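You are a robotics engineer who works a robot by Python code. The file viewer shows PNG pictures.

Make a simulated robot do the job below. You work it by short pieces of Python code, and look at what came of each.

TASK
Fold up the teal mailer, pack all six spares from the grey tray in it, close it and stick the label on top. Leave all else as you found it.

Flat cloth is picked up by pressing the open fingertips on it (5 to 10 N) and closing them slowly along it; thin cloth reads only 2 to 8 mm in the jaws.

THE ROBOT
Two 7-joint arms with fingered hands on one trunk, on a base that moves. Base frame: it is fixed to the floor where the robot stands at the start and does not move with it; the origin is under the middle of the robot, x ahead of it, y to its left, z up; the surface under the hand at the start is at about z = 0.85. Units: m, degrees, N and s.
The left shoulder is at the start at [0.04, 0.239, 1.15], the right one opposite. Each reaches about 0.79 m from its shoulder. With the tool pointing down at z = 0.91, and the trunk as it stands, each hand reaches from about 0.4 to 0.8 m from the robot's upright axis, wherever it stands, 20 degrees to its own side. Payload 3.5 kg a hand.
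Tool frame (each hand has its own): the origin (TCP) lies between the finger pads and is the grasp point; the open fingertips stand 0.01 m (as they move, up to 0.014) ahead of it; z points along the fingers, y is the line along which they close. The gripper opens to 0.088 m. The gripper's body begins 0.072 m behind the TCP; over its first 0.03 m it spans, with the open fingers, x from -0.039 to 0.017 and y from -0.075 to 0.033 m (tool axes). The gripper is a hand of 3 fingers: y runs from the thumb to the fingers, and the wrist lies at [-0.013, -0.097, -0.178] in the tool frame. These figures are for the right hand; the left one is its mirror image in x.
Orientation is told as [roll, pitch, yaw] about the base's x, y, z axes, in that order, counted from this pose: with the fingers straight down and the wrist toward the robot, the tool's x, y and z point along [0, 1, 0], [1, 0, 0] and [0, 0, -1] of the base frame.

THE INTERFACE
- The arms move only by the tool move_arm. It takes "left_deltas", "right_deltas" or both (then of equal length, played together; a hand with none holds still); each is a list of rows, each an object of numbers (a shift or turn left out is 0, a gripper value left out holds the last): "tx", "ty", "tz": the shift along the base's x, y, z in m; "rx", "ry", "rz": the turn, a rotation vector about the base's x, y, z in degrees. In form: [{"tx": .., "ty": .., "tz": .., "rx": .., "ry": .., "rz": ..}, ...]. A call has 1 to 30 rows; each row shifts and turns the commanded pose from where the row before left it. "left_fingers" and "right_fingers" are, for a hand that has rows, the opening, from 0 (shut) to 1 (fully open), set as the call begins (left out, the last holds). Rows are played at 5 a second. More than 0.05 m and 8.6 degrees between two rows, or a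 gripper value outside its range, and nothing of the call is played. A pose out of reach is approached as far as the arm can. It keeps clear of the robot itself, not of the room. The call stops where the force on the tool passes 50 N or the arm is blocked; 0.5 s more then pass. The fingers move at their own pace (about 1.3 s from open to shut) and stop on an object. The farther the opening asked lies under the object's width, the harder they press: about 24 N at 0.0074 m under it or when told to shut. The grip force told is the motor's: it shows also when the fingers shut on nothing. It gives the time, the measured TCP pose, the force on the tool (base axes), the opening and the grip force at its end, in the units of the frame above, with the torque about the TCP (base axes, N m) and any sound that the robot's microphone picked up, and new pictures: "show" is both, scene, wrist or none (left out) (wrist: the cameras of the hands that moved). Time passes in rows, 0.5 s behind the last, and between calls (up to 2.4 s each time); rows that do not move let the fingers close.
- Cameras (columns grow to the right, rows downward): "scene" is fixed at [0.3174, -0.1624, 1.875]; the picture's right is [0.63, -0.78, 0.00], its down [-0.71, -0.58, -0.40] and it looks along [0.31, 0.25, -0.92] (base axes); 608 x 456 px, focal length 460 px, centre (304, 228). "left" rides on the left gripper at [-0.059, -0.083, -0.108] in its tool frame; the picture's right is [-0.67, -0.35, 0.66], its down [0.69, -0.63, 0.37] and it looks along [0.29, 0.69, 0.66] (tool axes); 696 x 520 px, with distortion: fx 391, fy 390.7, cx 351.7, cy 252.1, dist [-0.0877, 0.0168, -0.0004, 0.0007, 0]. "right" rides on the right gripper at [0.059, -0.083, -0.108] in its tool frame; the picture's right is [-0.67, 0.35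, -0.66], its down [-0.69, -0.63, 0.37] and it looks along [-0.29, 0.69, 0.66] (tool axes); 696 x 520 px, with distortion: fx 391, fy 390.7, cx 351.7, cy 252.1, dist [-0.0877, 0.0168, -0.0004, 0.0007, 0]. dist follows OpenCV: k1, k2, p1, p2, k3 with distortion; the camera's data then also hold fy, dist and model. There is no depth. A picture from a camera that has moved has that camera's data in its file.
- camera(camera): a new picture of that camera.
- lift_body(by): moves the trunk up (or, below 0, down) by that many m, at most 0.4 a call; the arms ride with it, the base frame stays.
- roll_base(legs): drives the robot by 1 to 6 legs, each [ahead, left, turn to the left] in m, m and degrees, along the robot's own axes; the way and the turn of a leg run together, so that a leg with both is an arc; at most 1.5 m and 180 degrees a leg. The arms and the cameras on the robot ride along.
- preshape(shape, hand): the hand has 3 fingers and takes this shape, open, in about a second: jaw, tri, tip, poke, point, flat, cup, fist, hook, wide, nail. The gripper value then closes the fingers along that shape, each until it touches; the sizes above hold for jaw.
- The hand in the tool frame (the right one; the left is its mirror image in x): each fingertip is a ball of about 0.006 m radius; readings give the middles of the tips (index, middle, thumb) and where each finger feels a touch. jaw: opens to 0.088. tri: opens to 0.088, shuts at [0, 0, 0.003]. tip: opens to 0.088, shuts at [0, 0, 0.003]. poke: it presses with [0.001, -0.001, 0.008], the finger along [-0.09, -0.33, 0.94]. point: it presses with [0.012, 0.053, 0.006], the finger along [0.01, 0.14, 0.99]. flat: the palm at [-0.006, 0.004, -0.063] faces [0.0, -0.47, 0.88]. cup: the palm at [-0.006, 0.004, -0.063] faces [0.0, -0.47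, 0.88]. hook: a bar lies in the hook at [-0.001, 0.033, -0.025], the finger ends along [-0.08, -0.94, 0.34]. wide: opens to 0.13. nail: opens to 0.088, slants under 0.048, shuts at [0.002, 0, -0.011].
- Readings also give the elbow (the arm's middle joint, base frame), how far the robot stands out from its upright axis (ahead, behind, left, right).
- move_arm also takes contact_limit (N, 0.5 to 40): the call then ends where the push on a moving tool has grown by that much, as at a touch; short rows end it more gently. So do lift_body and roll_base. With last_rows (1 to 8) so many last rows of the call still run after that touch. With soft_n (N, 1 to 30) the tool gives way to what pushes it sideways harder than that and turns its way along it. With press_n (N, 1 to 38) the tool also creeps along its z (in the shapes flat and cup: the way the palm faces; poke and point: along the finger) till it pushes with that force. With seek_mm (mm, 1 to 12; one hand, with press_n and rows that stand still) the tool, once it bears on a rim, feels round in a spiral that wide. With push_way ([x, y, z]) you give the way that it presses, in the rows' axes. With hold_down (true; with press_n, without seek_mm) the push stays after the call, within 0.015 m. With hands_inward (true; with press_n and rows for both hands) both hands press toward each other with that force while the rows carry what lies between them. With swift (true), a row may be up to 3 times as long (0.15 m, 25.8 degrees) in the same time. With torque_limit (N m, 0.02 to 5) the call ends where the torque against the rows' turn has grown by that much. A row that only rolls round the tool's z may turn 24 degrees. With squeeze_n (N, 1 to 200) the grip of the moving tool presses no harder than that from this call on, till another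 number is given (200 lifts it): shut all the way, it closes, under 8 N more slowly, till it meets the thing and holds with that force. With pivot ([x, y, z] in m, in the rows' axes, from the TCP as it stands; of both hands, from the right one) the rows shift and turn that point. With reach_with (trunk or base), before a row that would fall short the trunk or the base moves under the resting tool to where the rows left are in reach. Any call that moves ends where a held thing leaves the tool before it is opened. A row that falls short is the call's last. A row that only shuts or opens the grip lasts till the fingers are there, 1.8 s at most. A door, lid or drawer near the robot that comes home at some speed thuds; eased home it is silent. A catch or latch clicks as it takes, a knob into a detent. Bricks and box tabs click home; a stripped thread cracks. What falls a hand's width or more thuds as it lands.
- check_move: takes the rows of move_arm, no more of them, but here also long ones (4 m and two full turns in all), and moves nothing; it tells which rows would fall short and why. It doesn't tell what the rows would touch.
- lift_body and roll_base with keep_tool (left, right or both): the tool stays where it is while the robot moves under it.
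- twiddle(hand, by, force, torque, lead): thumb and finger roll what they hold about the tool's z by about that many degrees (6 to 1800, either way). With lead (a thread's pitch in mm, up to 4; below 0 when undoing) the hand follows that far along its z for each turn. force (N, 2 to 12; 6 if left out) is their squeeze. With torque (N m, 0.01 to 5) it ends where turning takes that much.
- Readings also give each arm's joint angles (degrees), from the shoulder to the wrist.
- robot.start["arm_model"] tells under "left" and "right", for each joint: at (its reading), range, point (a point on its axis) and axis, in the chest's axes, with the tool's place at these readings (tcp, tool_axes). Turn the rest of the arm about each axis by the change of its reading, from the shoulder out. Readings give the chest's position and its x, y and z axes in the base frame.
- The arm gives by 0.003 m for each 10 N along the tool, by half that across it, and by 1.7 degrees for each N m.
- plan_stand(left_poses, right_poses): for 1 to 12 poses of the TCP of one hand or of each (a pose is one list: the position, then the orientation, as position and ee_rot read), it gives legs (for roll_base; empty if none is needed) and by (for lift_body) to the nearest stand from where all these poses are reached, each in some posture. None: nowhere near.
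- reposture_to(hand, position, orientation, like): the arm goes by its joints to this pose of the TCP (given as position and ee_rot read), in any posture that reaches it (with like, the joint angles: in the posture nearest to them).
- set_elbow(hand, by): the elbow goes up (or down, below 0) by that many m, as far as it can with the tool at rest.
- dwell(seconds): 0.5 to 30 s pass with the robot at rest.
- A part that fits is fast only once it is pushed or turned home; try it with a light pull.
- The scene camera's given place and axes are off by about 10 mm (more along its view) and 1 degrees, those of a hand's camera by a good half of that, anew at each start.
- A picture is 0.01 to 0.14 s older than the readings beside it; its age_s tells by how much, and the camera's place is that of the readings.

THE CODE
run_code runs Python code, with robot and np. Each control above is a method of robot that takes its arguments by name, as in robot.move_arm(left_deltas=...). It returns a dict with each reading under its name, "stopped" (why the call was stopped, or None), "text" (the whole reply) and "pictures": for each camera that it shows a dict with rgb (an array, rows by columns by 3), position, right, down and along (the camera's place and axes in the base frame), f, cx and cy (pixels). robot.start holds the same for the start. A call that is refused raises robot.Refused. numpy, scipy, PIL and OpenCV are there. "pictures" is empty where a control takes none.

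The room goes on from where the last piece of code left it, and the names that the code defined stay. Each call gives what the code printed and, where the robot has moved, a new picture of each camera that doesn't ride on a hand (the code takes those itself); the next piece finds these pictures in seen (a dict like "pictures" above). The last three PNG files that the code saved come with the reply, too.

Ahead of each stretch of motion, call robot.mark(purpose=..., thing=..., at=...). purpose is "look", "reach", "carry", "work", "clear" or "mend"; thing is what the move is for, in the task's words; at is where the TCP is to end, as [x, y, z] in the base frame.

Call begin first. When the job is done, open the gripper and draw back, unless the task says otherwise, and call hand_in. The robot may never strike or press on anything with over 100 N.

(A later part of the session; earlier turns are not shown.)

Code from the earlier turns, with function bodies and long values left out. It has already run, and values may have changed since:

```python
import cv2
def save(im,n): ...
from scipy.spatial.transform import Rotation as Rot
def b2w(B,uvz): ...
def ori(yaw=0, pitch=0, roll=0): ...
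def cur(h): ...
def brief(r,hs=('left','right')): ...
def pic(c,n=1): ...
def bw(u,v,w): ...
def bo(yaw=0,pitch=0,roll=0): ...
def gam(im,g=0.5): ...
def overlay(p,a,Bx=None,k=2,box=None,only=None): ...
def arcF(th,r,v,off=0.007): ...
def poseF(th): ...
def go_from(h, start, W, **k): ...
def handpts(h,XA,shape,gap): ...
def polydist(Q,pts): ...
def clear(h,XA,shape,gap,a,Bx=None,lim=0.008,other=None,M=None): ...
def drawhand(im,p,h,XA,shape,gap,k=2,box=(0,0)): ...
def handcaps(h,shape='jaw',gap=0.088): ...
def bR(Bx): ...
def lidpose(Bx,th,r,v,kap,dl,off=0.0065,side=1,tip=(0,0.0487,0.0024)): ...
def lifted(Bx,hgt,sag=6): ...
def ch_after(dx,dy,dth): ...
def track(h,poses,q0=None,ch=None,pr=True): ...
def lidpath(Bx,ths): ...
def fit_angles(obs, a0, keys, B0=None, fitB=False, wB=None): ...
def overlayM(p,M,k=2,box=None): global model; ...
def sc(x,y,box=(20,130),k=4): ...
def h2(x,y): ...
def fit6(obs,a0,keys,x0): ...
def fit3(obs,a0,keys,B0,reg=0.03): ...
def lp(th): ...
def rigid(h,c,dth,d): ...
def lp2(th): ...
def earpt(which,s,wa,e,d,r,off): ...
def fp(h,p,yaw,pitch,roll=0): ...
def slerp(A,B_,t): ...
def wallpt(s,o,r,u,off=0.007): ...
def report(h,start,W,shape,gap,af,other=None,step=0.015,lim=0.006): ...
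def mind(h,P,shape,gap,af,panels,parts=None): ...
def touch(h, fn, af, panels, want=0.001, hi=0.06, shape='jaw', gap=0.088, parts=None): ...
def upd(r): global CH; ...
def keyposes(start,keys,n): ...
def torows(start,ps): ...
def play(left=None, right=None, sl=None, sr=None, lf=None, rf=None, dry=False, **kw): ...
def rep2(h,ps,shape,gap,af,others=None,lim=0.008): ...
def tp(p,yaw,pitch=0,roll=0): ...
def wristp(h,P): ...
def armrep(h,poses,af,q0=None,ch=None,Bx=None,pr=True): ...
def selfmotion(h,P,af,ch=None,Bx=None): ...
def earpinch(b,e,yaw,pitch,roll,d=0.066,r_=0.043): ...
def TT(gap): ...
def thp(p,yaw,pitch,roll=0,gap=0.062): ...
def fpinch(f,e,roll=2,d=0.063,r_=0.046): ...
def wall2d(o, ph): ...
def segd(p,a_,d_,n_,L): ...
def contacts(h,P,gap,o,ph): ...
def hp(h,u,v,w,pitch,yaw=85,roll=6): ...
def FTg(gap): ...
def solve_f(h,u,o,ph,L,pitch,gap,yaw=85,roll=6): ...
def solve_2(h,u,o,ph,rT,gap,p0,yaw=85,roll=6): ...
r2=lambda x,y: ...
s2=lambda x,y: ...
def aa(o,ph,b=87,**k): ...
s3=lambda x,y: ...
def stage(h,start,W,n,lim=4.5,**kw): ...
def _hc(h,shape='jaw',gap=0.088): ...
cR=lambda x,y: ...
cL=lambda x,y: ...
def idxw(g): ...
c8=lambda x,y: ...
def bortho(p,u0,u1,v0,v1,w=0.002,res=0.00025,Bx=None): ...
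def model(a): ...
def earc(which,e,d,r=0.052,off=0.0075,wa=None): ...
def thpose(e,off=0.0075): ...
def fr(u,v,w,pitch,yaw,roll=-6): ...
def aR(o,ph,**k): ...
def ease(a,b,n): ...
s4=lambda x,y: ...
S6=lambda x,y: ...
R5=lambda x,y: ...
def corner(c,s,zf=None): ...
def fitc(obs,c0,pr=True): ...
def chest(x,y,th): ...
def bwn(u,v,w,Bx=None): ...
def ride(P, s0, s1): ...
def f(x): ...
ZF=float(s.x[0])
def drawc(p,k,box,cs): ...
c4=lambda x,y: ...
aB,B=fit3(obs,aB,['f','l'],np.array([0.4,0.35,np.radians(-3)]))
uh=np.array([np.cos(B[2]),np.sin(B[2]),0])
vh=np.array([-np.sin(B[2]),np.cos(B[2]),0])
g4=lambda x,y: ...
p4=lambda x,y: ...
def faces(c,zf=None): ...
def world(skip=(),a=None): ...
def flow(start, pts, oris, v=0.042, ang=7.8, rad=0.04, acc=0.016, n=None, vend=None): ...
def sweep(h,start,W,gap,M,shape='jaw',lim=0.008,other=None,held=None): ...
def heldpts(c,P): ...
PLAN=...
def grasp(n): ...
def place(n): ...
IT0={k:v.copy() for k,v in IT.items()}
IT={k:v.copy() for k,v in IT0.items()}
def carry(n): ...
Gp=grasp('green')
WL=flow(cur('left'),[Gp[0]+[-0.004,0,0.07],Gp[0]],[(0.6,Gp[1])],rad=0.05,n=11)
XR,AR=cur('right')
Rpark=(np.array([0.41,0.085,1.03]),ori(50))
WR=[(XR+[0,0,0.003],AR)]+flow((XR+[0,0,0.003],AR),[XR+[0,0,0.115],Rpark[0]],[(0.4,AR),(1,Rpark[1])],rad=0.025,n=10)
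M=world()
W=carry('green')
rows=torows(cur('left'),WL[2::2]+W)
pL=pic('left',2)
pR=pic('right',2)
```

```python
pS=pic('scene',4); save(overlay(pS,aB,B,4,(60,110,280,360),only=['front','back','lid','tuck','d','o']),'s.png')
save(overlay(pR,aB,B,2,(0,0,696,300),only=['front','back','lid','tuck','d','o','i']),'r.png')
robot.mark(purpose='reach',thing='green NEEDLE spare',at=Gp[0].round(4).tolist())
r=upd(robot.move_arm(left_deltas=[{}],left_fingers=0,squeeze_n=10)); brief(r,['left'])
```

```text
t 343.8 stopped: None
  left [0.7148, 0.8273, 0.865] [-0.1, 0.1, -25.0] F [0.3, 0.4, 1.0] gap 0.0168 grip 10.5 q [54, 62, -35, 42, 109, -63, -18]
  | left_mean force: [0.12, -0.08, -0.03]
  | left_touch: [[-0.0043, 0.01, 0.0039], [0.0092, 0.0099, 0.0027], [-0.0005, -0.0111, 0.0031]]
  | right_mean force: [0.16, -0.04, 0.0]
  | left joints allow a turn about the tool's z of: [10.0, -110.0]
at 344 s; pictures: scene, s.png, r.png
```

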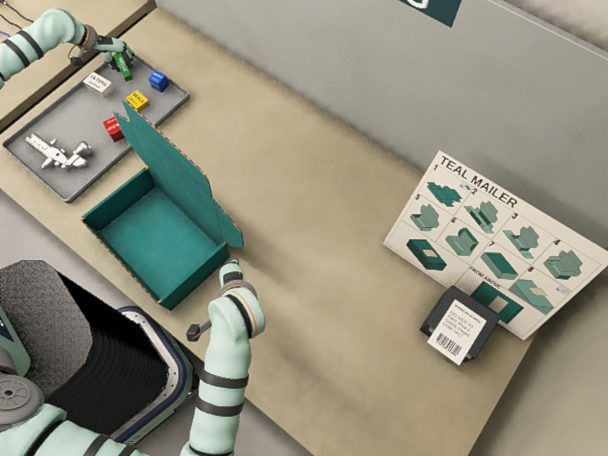

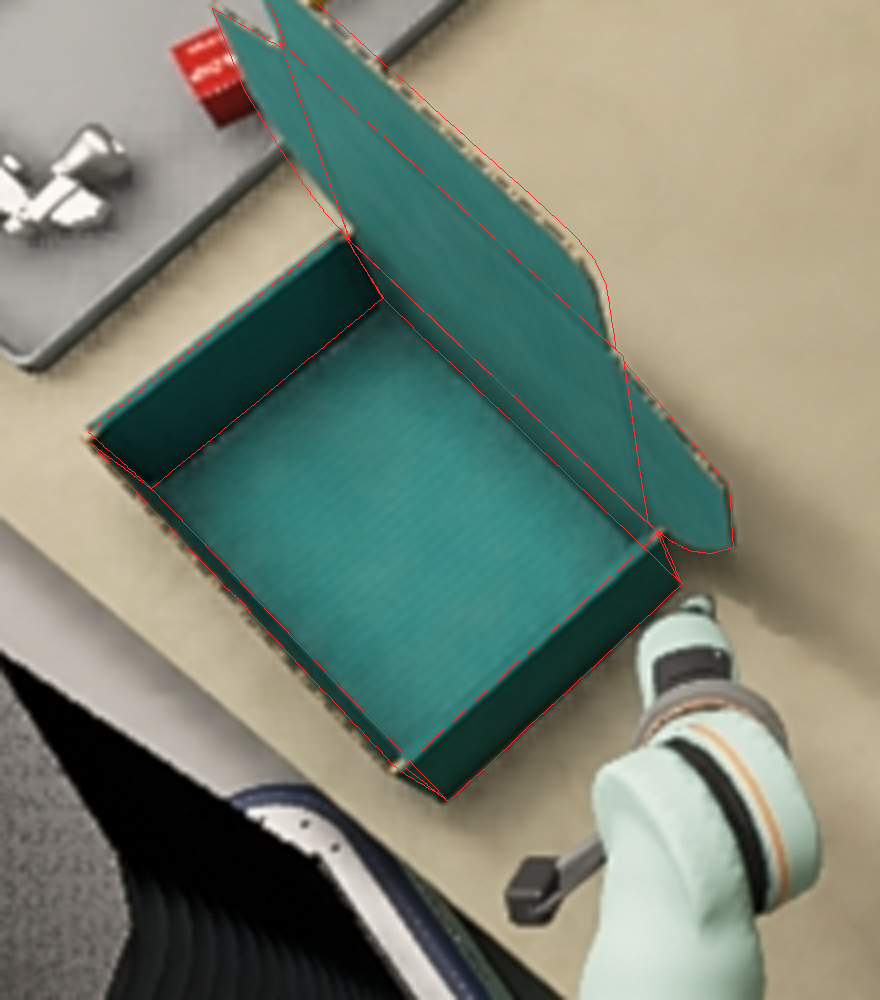

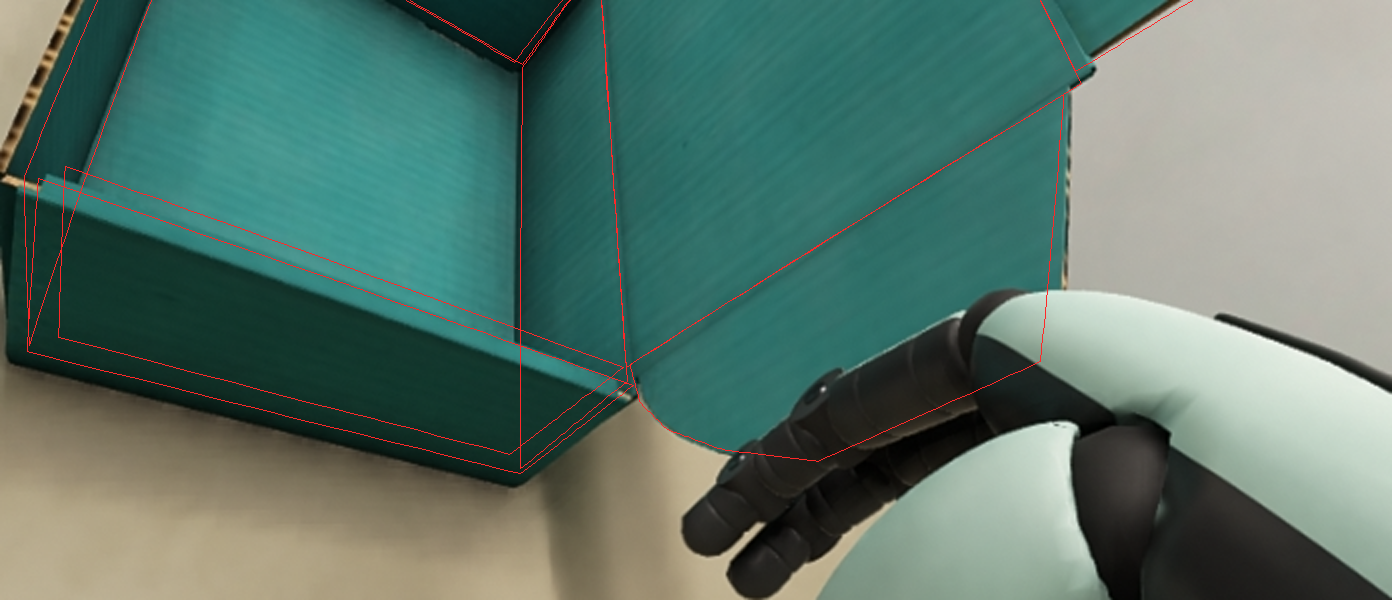

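```python
def carry2(n,dz=0.0008):
    S=cur('left'); Gp,Pp=grasp(n),place(n)
    off=Gp[1].T@(S[0]-Gp[0]); Pp=(Pp[0]+Pp[1]@(off*[1,0,1])+[0,0,dz],Pp[1])
    zc=0.936+PLAN[n]['h']+0.022
    top=Pp[0].copy(); top[2]=zc; top-=uh*max(0,PLAN[n]['uv'][0]-0.035)*0.6
    via=bw(0.015,0.255,0); via[2]=zc+0.005
    return flow(S,[S[0]+[-0.004,-0.004,0.075],via,top,Pp[0]],[(0.10,S[1]),(0.74,Pp[1])],rad=[0.045,0.07,0.022])
W=carry2('green'); sweep('left',cur('left'),W,0.02,world(skip=['green']),held=heldpts(IT['green'],cur('left')))
robot.mark(purpose='carry',thing='green NEEDLE spare',at=W[-1][0].round(4).tolist())
r=play(left=W)
def setplaced(n):
    X=bw(*PLAN[n]['uv'],0); IT[n]=np.r_[X[0],X[1],np.degrees(B[2])-90,IT[n][3:]]
setplaced('green')
pL=pic('left',2); save(drawc(pL,2,(0,0,696,520),[IT['green']]),'l.png')
```

```text
rows 19 {'held/rim': (0, 1), 'mtip/table': (7, 19), 'ttip/table': (8, 19)}
left rows 19 max step 0.041 6.6
t 348.6 stopped: None
  left [0.3766, 0.4431, 0.8671] [0.1, -0.1, -94.8] F [-0.4, 0.1, -0.2] gap 0.0169 grip 9.7 q [49, 56, -52, 126, 92, -70, 8]
  | left_touch: [[-0.0046, 0.0112, 0.0029], [0.0093, 0.0094, 0.004], [-0.0001, -0.0121, 0.0026]]
  | left joints allow a turn about the tool's z of: [250.0, -90.0]
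   miss left [-0.   0.8  1.1] 0.2
at 349 s; pictures: scene, l.png
```

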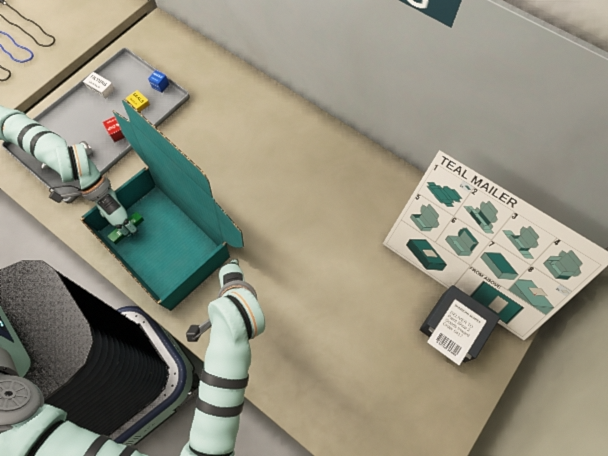

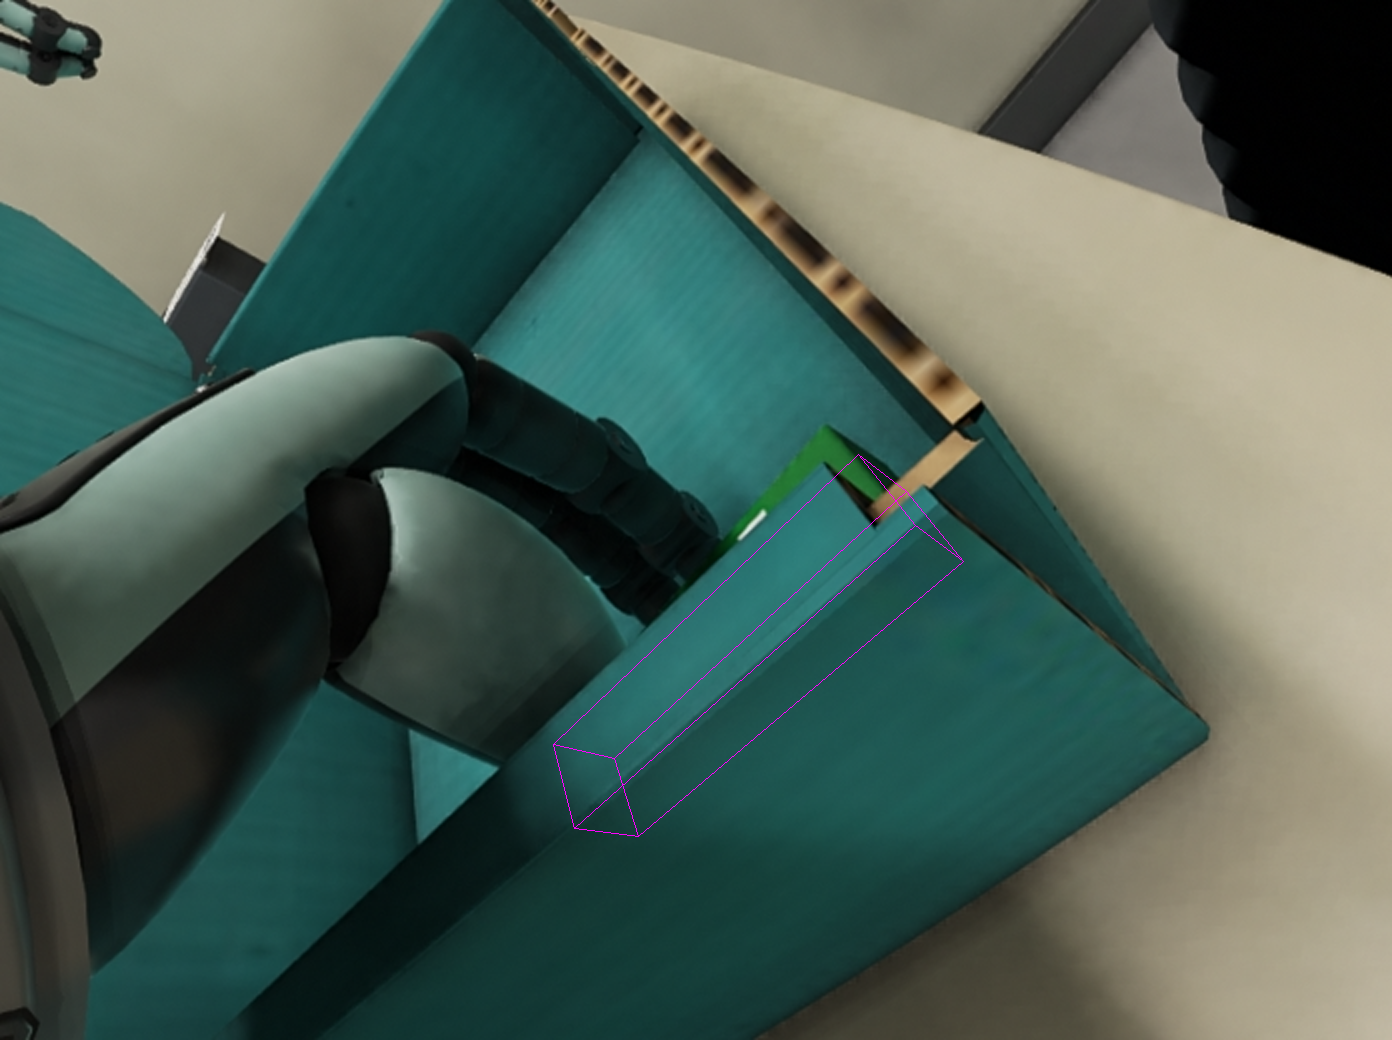

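```python
NAME=dict(green='green NEEDLE spare',white='white FILTERS spare',blue='blue NOZZLE spare',yellow='yellow SEALS spare',red='red AIR CAP spare')
def release(n,dz=0.0015):
    robot.mark(purpose='clear',thing=NAME[n],at=(cur('left')[0]-[0,0,dz]).round(4).tolist())
    r=upd(robot.move_arm(left_deltas=[dict(tz=-dz)],left_fingers=float((IT[n][3]+0.007)/0.088))); brief(r,['left'])
def fetch(Gp,shift=(0,0),hov=0.075):
    S=cur('left'); top=S[0]+uh*shift[0]+vh*shift[1]; top[2]=0.972
    via=bw(0.015,0.255,0); via[2]=0.975
    return flow(S,[top,via,Gp[0]+[-0.004,-0.004,hov],Gp[0]],[(0.2,S[1]),(0.85,Gp[1])],rad=[0.022,0.07,0.04],v=0.046,ang=8.2)
Gp=grasp('white'); W=fetch(Gp,(0,-0.012)); sweep('left',cur('left'),W,0.056,world())
release('green')
W=fetch(Gp,(0,-0.012))
robot.mark(purpose='reach',thing=NAME['white'],at=Gp[0].round(4).tolist())
r=play(left=W,lf=0.056/0.088)
pL=pic('left',2); save(drawc(pL,1,(0,0,696,520),IT.values()),'l.png')
pS=pic('scene',4); save(drawc(pS,4,(60,110,280,360),[IT['green']]),'s.png')
```

```text
rows 20 {'thm/iL': (4, 1), 'itip/white': (8, 19), 'mtip/white': (8, 19), 'ttip/white': (7, 20), 'thm/white': (7, 20)}
t 349.3 stopped: None
  left [0.3765, 0.4456, 0.8666] [0.1, -0.1, -94.8] F [-0.2, 0.4, -0.5] gap 0.0192 grip 0.1 q [49, 56, -52, 126, 92, -70, 8]
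  | left joints allow a turn about the tool's z of: [250.0, -90.0]
left rows 20 max step 0.044 8.1
t 354.3 stopped: None
  left [0.6282, 0.8283, 0.8687] [7.1, -0.1, 5.5] F [-0.3, 0.2, -0.1] gap 0.0551 grip 0.0 q [37, 82, -40, 91, 70, -62, 62]
  | left joints allow a turn about the tool's z of: [100.0, -90.0]
   miss left [-0.1 -2.5 -1.6] 0.2
at 354 s; pictures: scene, l.png, s.png
```

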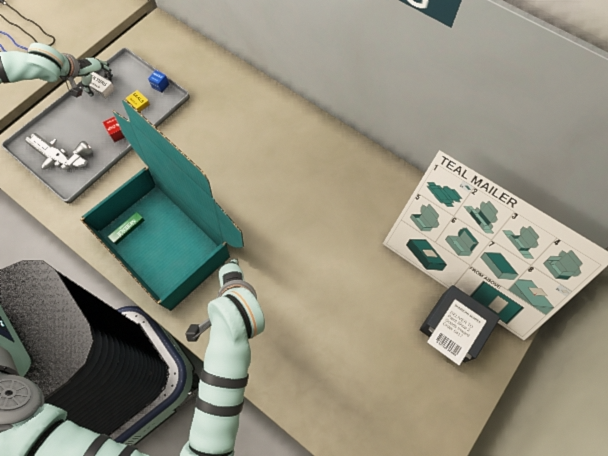

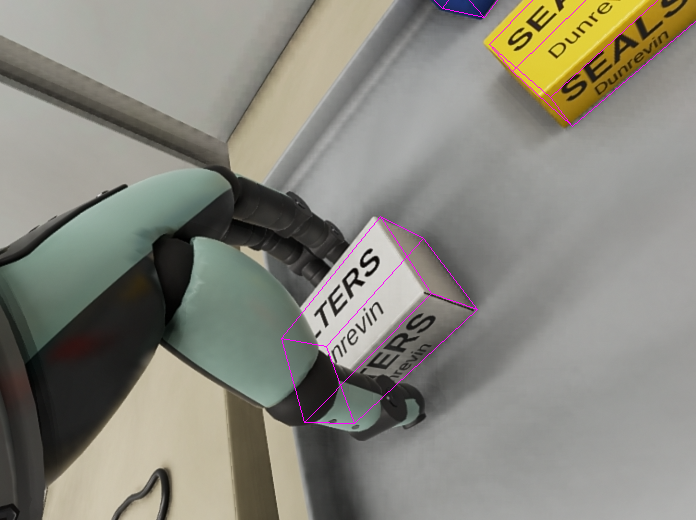

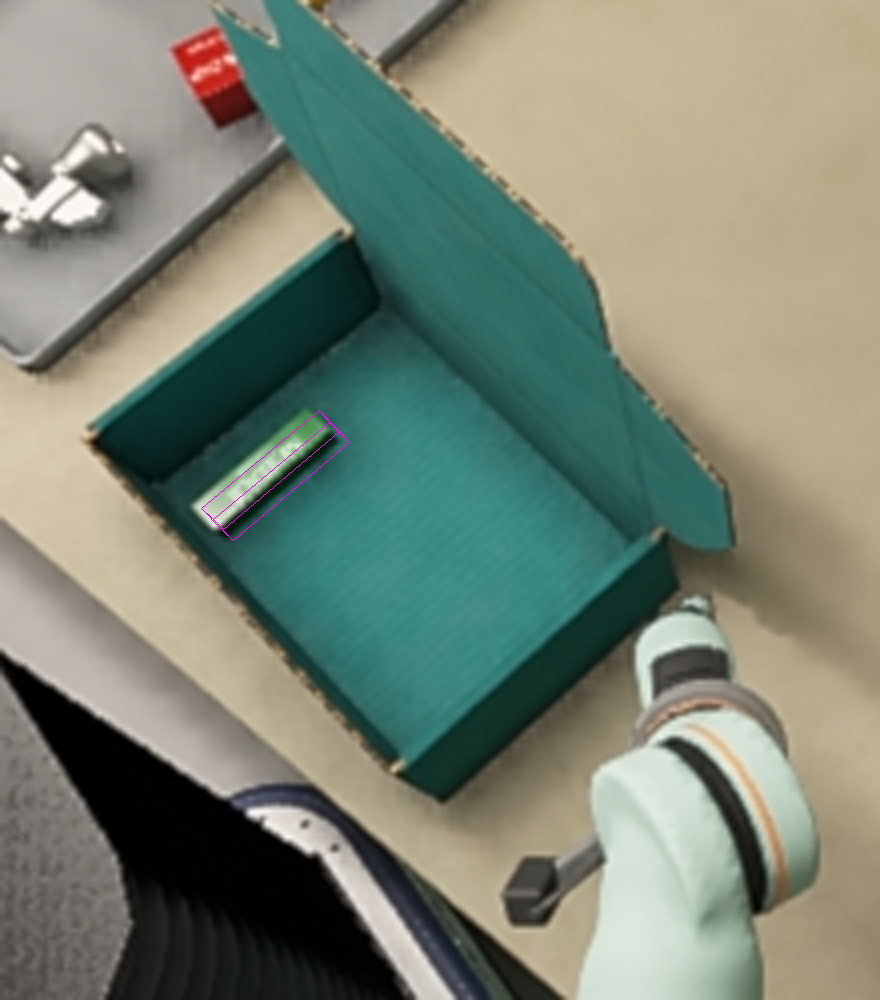

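```python
IT['green'][:2]+=(-0.002*uh+0.004*vh)[:2]
def take(n,sq=10):
    robot.mark(purpose='reach',thing=NAME[n],at=cur('left')[0].round(4).tolist())
    r=upd(robot.move_arm(left_deltas=[{}],left_fingers=0,squeeze_n=sq)); brief(r,['left'])
    return abs(r['left_finger_gap']-IT[n][3])<0.006
def bring(n):
    W=carry2(n); sweep('left',cur('left'),W,IT[n][3],world(skip=[n]),held=heldpts(IT[n],cur('left')))
    robot.mark(purpose='carry',thing=NAME[n],at=W[-1][0].round(4).tolist())
    r=play(left=W); setplaced(n); return r
PLAN['white']['uv']=(0.049,0.083)
if take('white'):
    r=bring('white')
pL=pic('left',2); save(drawc(pL,1,(0,0,696,520),[IT['green'],IT['white']]),'l.png')
pR=pic('right',2); save(drawc(pR,2,(0,0,696,300),[IT['green'],IT['white']]),'r.png')
```

```text
t 355.6 stopped: None
  left [0.6282, 0.8282, 0.8689] [7.1, -0.1, 5.5] F [-0.1, 0.1, 0.7] gap 0.0359 grip 10.3 q [37, 82, -40, 91, 70, -62, 62]
  | left_mean force: [0.11, -0.07, -0.27]
  | left_touch: [[-0.0052, 0.0185, 0.0025], [0.0095, 0.0184, 0.003], [0.0001, -0.0217, 0.0034]]
  | right_mean force: [0.07, -0.01, 0.01]
  | left joints allow a turn about the tool's z of: [100.0, -90.0]
  rows 21 {'held/rim': (7, 1), 'held/green': (3, 20), 'held/back': (7, 21)}
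left rows 21 max step 0.039 7.6
t 361.0 stopped: None
  left [0.4576, 0.4325, 0.87] [7.0, 0.3, -94.8] F [0.2, -0.1, -0.5] gap 0.0345 grip 9.7 q [54, 52, -50, 113, 94, -69, -4]
  | left_touch: [[-0.0052, 0.0183, 0.0035], [0.0101, 0.0176, 0.0036], [0.0004, -0.0213, 0.0018]]
  | left joints allow a turn about the tool's z of: [240.0, -130.0]
   miss left [-0.1 -0.1  0.1] 0.3
at 361 s; pictures: scene, l.png, r.png
```

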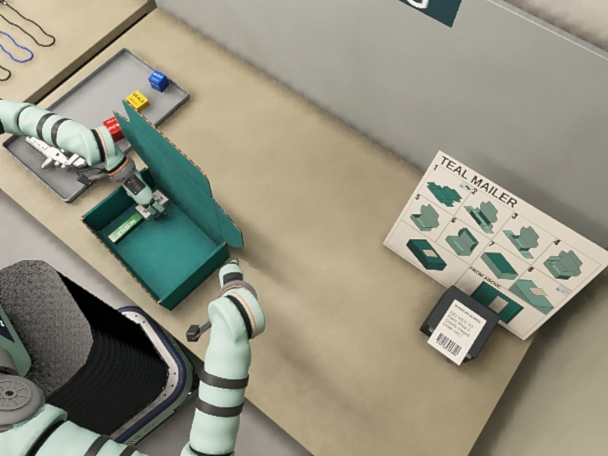

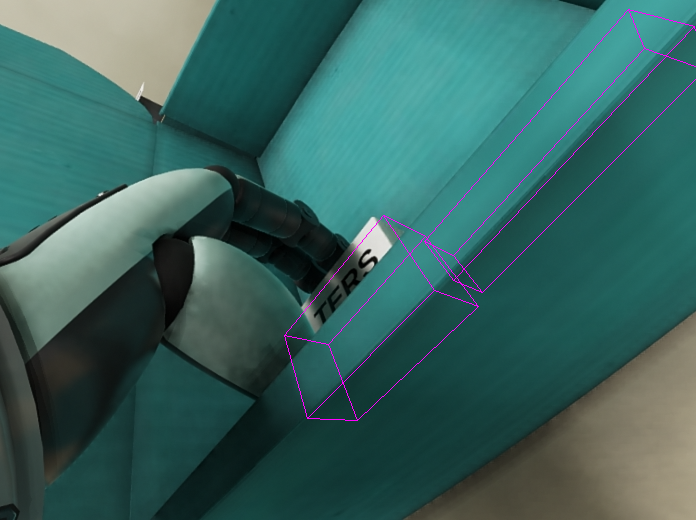

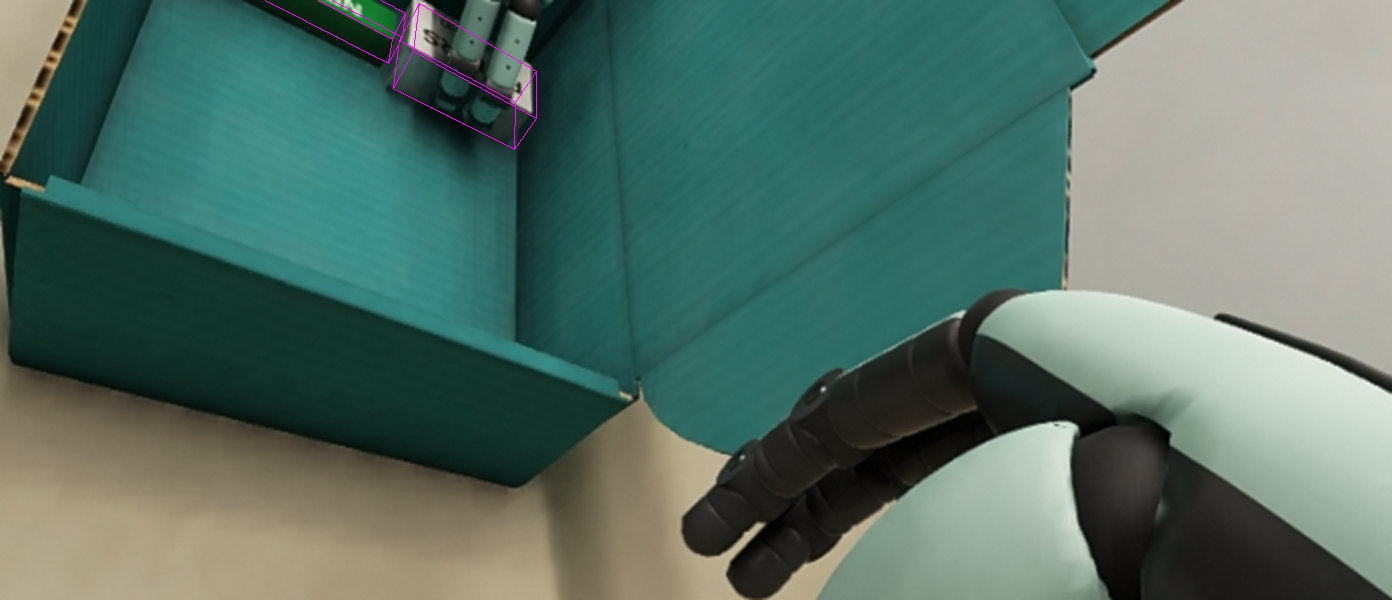

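```python
release('white',0.001)
Gp=grasp('blue'); W=fetch(Gp,(-0.012,-0.004),hov=0.065); sweep('left',cur('left'),W,0.05,world())
robot.mark(purpose='reach',thing=NAME['blue'],at=Gp[0].round(4).tolist())
r=play(left=W,lf=0.049/0.088)
pL=pic('left',2); save(drawc(pL,1,(0,0,696,520),IT.values()),'l.png')
pS=pic('scene',4); save(drawc(pS,4,(60,110,280,360),[IT['green'],IT['white']]),'s.png')
```

```text
t 361.7 stopped: None
  left [0.4594, 0.4324, 0.8688] [7.0, 0.3, -94.8] F [0.3, 0.0, 0.6] gap 0.0387 grip 0.1 q [54, 52, -51, 113, 94, -69, -4]
  | left joints allow a turn about the tool's z of: [240.0, -130.0]
  rows 21 {'mtip/white': (5, 1), 'itip/white': (5, 1), 'ttip/white': (4, 1), 'mtip/blue': (7, 20), 'itip/blue': (7, 20), 'ttip/blue': (7, 21), 'thm/blue': (7, 21), 'mtip/rim': (6, 21)}
left rows 21 max step 0.042 7.8
t 366.4 stopped: None
  left [0.7368, 0.7051, 0.8823] [0.3, 0.2, 9.1] F [0.6, -0.1, -0.1] gap 0.049 grip 0.1 q [61, 58, -46, 65, 69, -71, 63]
  | left joints allow a turn about the tool's z of: [60.0, -60.0]
   miss left [-2.3  1.   0. ] 0.4
at 366 s; pictures: scene, l.png, s.png
```

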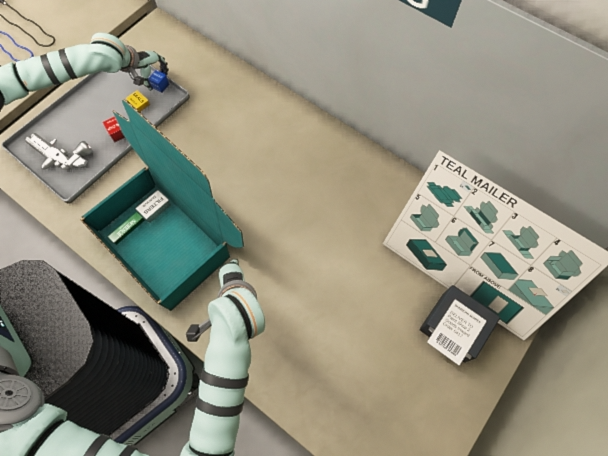

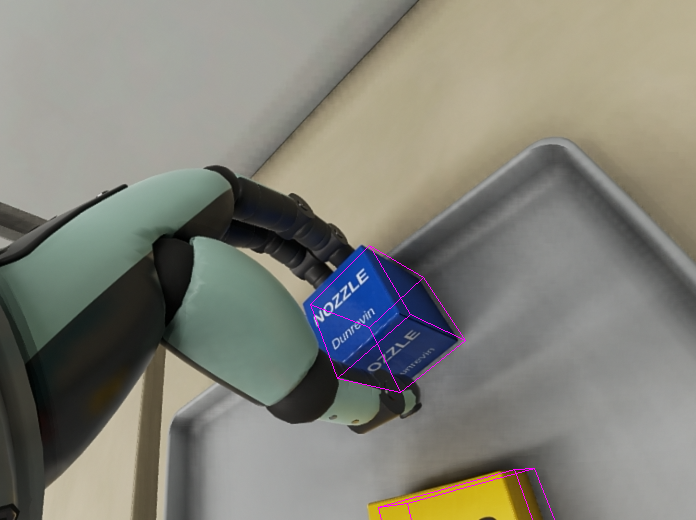

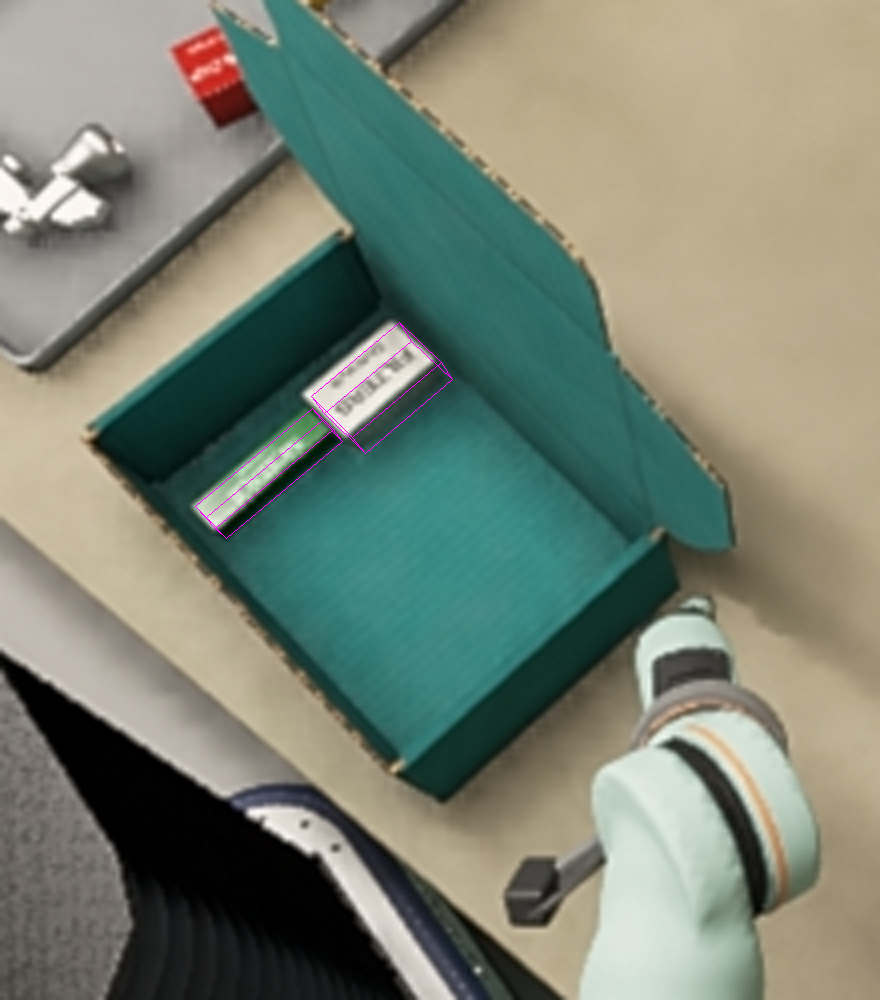

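```python
IT['white'][:2]+=(0.002*vh)[:2]; IT['yellow'][1]+=0.0015
PLAN['blue']['uv']=(-0.055,0.036)
if take('blue'):
    r=bring('blue')
    if not r['stopped'] and np.linalg.norm(r['left_force'])<5:
        release('blue',0.001)
        Gp=grasp('yellow'); W=fetch(Gp,(0.004,-0.002),hov=0.07); sweep('left',cur('left'),W,0.055,world())
        robot.mark(purpose='reach',thing=NAME['yellow'],at=Gp[0].round(4).tolist())
        r=play(left=W,lf=0.055/0.088)
pL=pic('left',2); save(drawc(pL,1,(0,0,696,520),IT.values()),'l.png')
pS=pic('scene',4); save(drawc(pS,4,(60,110,280,360),[IT['green'],IT['white'],IT['blue']]),'s.png')
```

```text
t 367.8 stopped: None
  left [0.7366, 0.7055, 0.8822] [0.3, 0.1, 9.1] F [-0.6, -0.2, 1.0] gap 0.0322 grip 9.9 q [61, 58, -46, 65, 69, -71, 63]
  | left_mean force: [0.02, -0.01, 0.15]
  | left_touch: [[-0.0049, 0.0173, 0.0034], [0.009, 0.0173, 0.003], [-0.0008, -0.0186, 0.0015]]
  | right_mean force: [-0.12, -0.49, -0.09]
  | left joints allow a turn about the tool's z of: [60.0, -60.0]
  rows 22 {'held/rim': (1, 1)}
left rows 22 max step 0.04 7.6
t 372.6 stopped: None
  left [0.3565, 0.3938, 0.8834] [-0.5, -0.2, -94.6] F [0.4, -0.4, 0.4] gap 0.0313 grip 10.4 q [56, 47, -55, 126, 89, -75, 20]
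  | left_touch: [[-0.0049, 0.017, 0.0025], [0.0092, 0.0178, 0.0034], [0.0019, -0.0186, 0.0021]]
  | left joints allow a turn about the tool's z of: [260.0, -80.0]
   miss left [ 1.6 -0.1  0.2] 0.5
t 373.3 stopped: None
  left [0.3565, 0.3938, 0.8838] [-0.5, -0.2, -94.6] F [-0.1, -0.3, -0.1] gap 0.0349 grip 0.0 q [56, 47, -55, 126, 89, -75, 20]
  | left joints allow a turn about the tool's z of: [260.0, -80.0]
  rows 19 {'itip/yellow': (7, 18), 'mtip/yellow': (7, 19), 'ttip/yellow': (7, 19), 'itip/table': (8, 19)}
left rows 19 max step 0.041 7.9
t 377.5 stopped: None
  left [0.6577, 0.71, 0.8665] [10.4, 0.1, -5.0] F [1.1, 0.2, -0.1] gap 0.0529 grip 0.0 q [49, 68, -44, 91, 64, -74, 63]
  | left joints allow a turn about the tool's z of: [100.0, -120.0]
   miss left [-1.   1.9 -0.3] 0.6
at 377 s; pictures: scene, l.png, s.png
```

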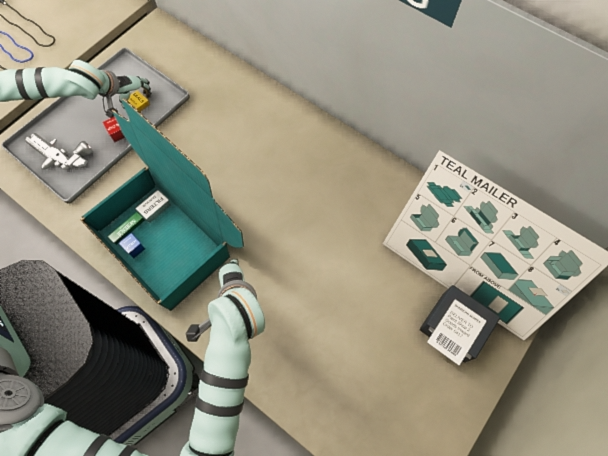

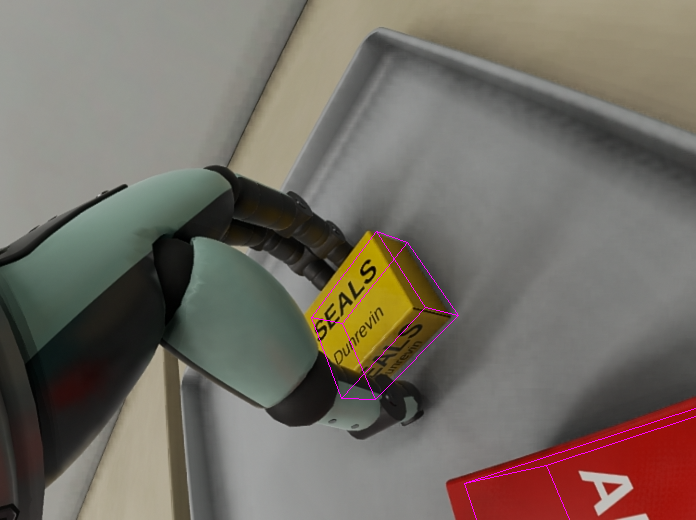

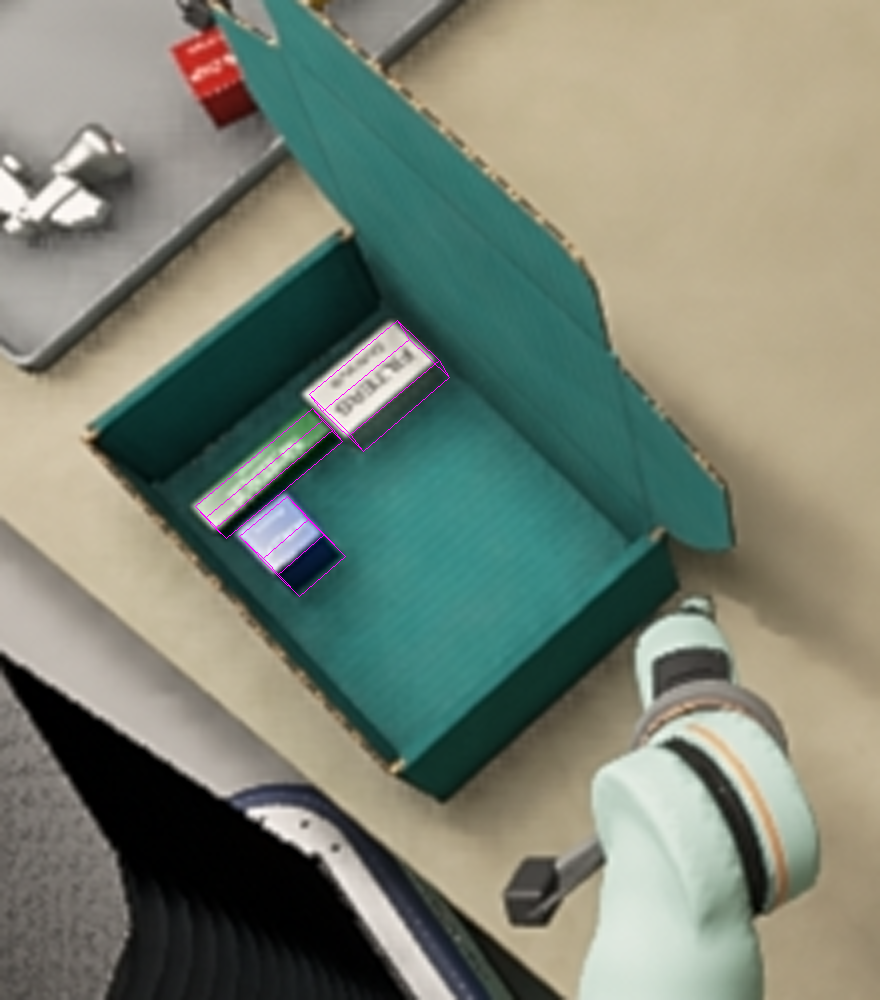

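```python
IT['red'][1]+=0.002
PLAN['yellow']['uv']=(0.059,-0.036)
if take('yellow'):
    r=bring('yellow')
    if not r['stopped'] and np.linalg.norm(r['left_force'])<5:
        release('yellow',0.001)
        Gp=grasp('red'); W=fetch(Gp,(-0.015,0.004),hov=0.07); sweep('left',cur('left'),W,0.06,world())
        robot.mark(purpose='reach',thing=NAME['red'],at=Gp[0].round(4).tolist())
        r=play(left=W,lf=0.06/0.088)
pL=pic('left',2); save(drawc(pL,1,(0,0,696,520),IT.values()),'l.png')
pS=pic('scene',4); save(drawc(pS,4,(60,110,280,360),[IT[k] for k in('green','white','blue','yellow')]),'s.png')
```

```text
t 379.2 stopped: None
  left [0.6577, 0.7097, 0.8669] [10.4, 0.0, -5.0] F [-0.6, -0.6, -0.9] gap 0.0335 grip 10.0 q [49, 68, -44, 91, 64, -74, 63]
  | left_mean force: [0.1, -0.09, -0.01]
  | left_touch: [[-0.0043, 0.0188, 0.0034], [0.0095, 0.0194, 0.0036], [0.0001, -0.0219, 0.0029]]
  | right_mean force: [0.09, -0.14, -0.05]
  | left joints allow a turn about the tool's z of: [100.0, -120.0]
at 379 s; pictures: scene, l.png, s.png
```

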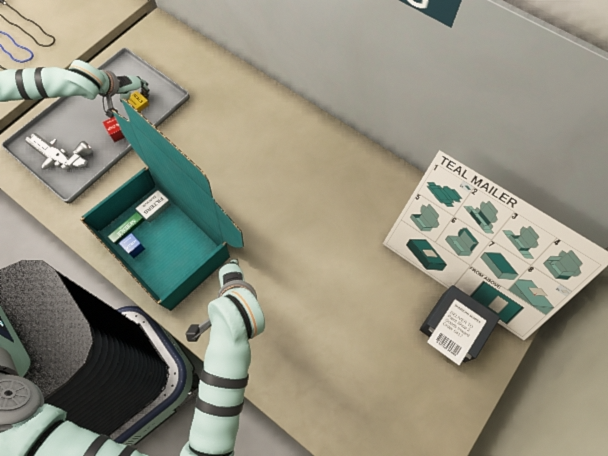

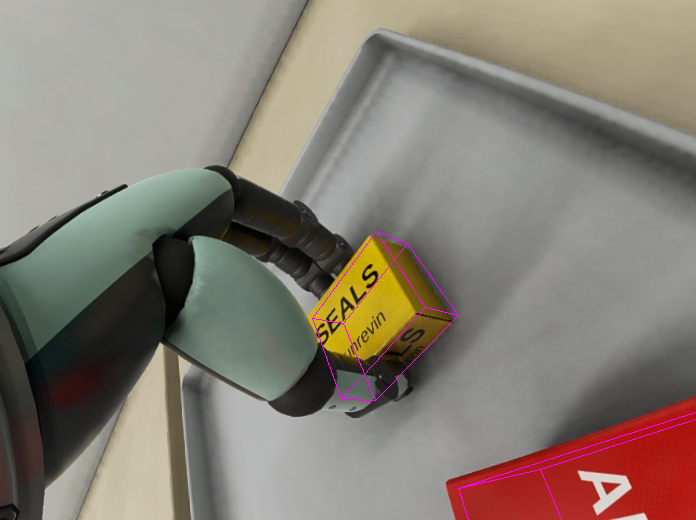

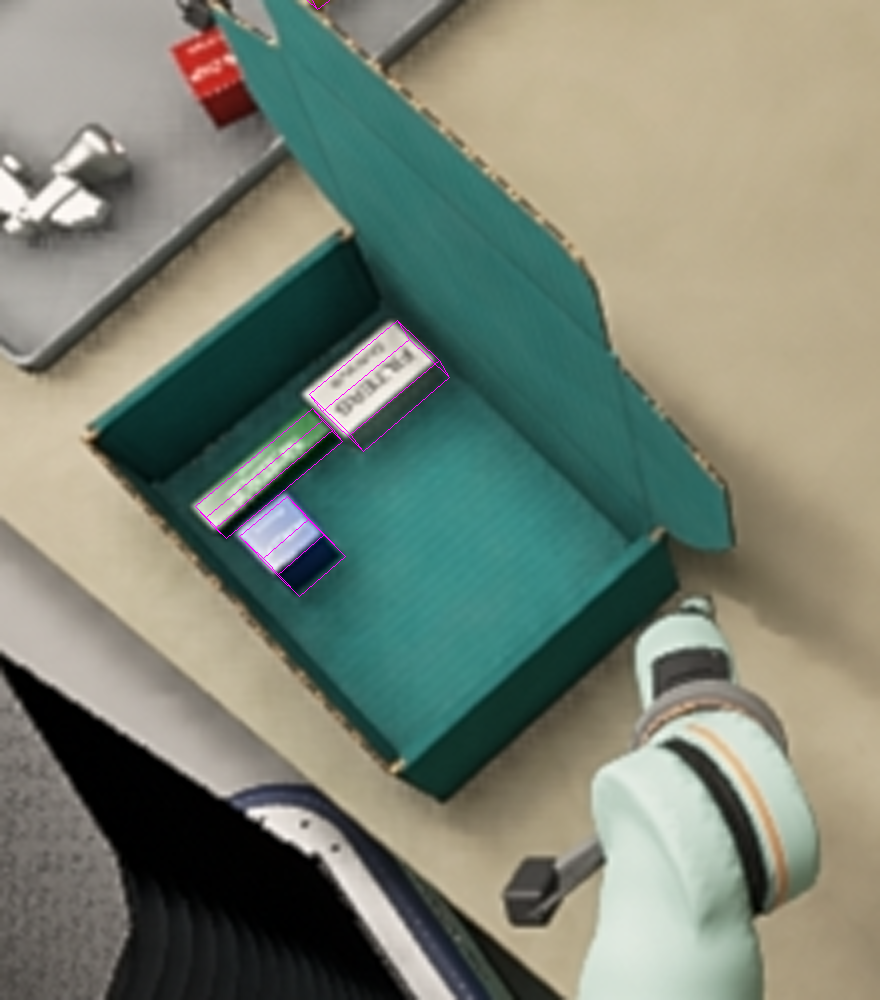

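```python
def take(n,sq=10):
    robot.mark(purpose='reach',thing=NAME[n],at=cur('left')[0].round(4).tolist())
    r=upd(robot.move_arm(left_deltas=[{}],left_fingers=0,squeeze_n=sq)); brief(r,['left'])
    return -0.011<r['left_finger_gap']-IT[n][3]<0.005
r=bring('yellow')
if not r['stopped'] and np.linalg.norm(r['left_force'])<5:
    release('yellow',0.001)
    Gp=grasp('red'); W=fetch(Gp,(-0.015,0.004),hov=0.07); sweep('left',cur('left'),W,0.06,world())
    robot.mark(purpose='reach',thing=NAME['red'],at=Gp[0].round(4).tolist())
    r=play(left=W,lf=0.06/0.088)
pL=pic('left',2); save(drawc(pL,1,(0,0,696,520),IT.values()),'l.png')
pS=pic('scene',4); save(drawc(pS,4,(60,110,280,360),[IT[k] for k in('green','white','blue','yellow')]),'s.png')
```

```text
rows 20 {'held/back': (7, 20)}
left rows 20 max step 0.04 7.7
t 383.6 stopped: None
  left [0.4615, 0.3115, 0.8659] [9.7, 0.2, -94.5] F [0.6, -0.2, -0.2] gap 0.0342 grip 10.0 q [64, 32, -57, 100, 82, -71, 6]
  | left_touch: [[-0.0053, 0.019, 0.003], [0.0088, 0.0196, 0.0035], [-0.0004, -0.0209, 0.0015]]
  | left joints allow a turn about the tool's z of: [240.0, -120.0]
   miss left [-0.3 -1.4 -2. ] 0.4
t 384.2 stopped: None
  left [0.4625, 0.3125, 0.866] [9.8, 0.2, -94.5] F [0.6, 0.2, 0.7] gap 0.0369 grip 0.1 q [64, 32, -57, 100, 82, -71, 5]
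  | left_touch: [[-0.0057, 0.0176, 0.0033], -, [-0.0003, -0.0213, 0.0034]]
  | left joints allow a turn about the tool's z of: [240.0, -120.0]
  rows 17 {'mtip/red': (7, 16), 'itip/red': (7, 16), 'ttip/red': (6, 17), 'thm/red': (5, 17), 'idx/red': (8, 17)}
left rows 17 max step 0.042 7.8
t 388.1 stopped: None
  left [0.5577, 0.6784, 0.8784] [10.2, -0.1, -18.9] F [0.7, -0.1, -0.3] gap 0.0603 grip 0.0 q [40, 81, -44, 117, 63, -69, 66]
  | left joints allow a turn about the tool's z of: [280.0, -70.0]
   miss left [-0.4 -1.3 -2.9] 0.2
Traceback (most recent call last):
  File "code188", line 12, in <module>
    pL=pic('left',2); save(drawc(pL,1,(0,0,696,520),IT.values()),'l.png')
                           ~~~~~^^^^^^^^^^^^^^^^^^^^^^^^^^^^^^^^
  File "code176", line 26, in drawc
    if s1<s2 and sum(a!=b for a,b in zip(s1,s2))==1: cv2.line(im,tuple(P[s1].round().astype(int).tolist()),tuple(P[s2].round().astype(int).tolist()),(255,0,255),1)
                                                     ~~~~~~~~^^^^^^^^^^^^^^^^^^^^^^^^^^^^^^^^^^^^^^^^^^^^^^^^^^^^^^^^^^^^^^^^^^^^^^^^^^^^^^^^^^^^^^^^^^^^^^^^^^^^^^
cv2.error: OpenCV(4.12.0) :-1: error: (-5:Bad argument) in function 'line'
> Overload resolution failed:
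>  - Can't parse 'pt2'. Sequence item with index 0 has a wrong type
>  - Can't parse 'pt2'. Sequence item with index 0 has a wrong type
at 388 s; pictures: scene
```

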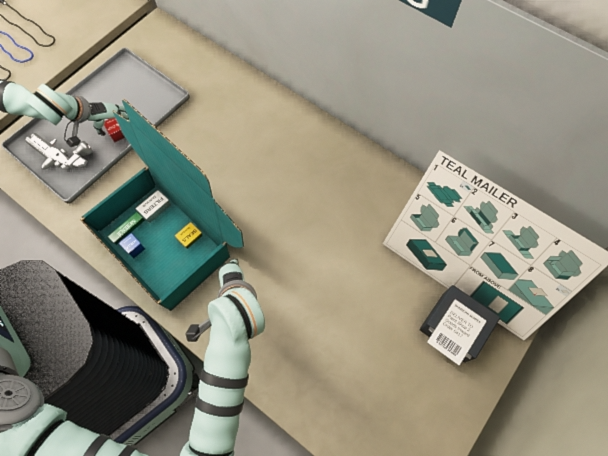

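```python
save(drawc(pL,1,(0,0,696,520),[IT['red']]),'l.png')
pS=pic('scene',4); save(drawc(pS,4,(60,110,280,360),[IT[k] for k in('green','white','blue','yellow')]),'s.png')
```

```text
at 388 s; pictures: l.png, s.png
```

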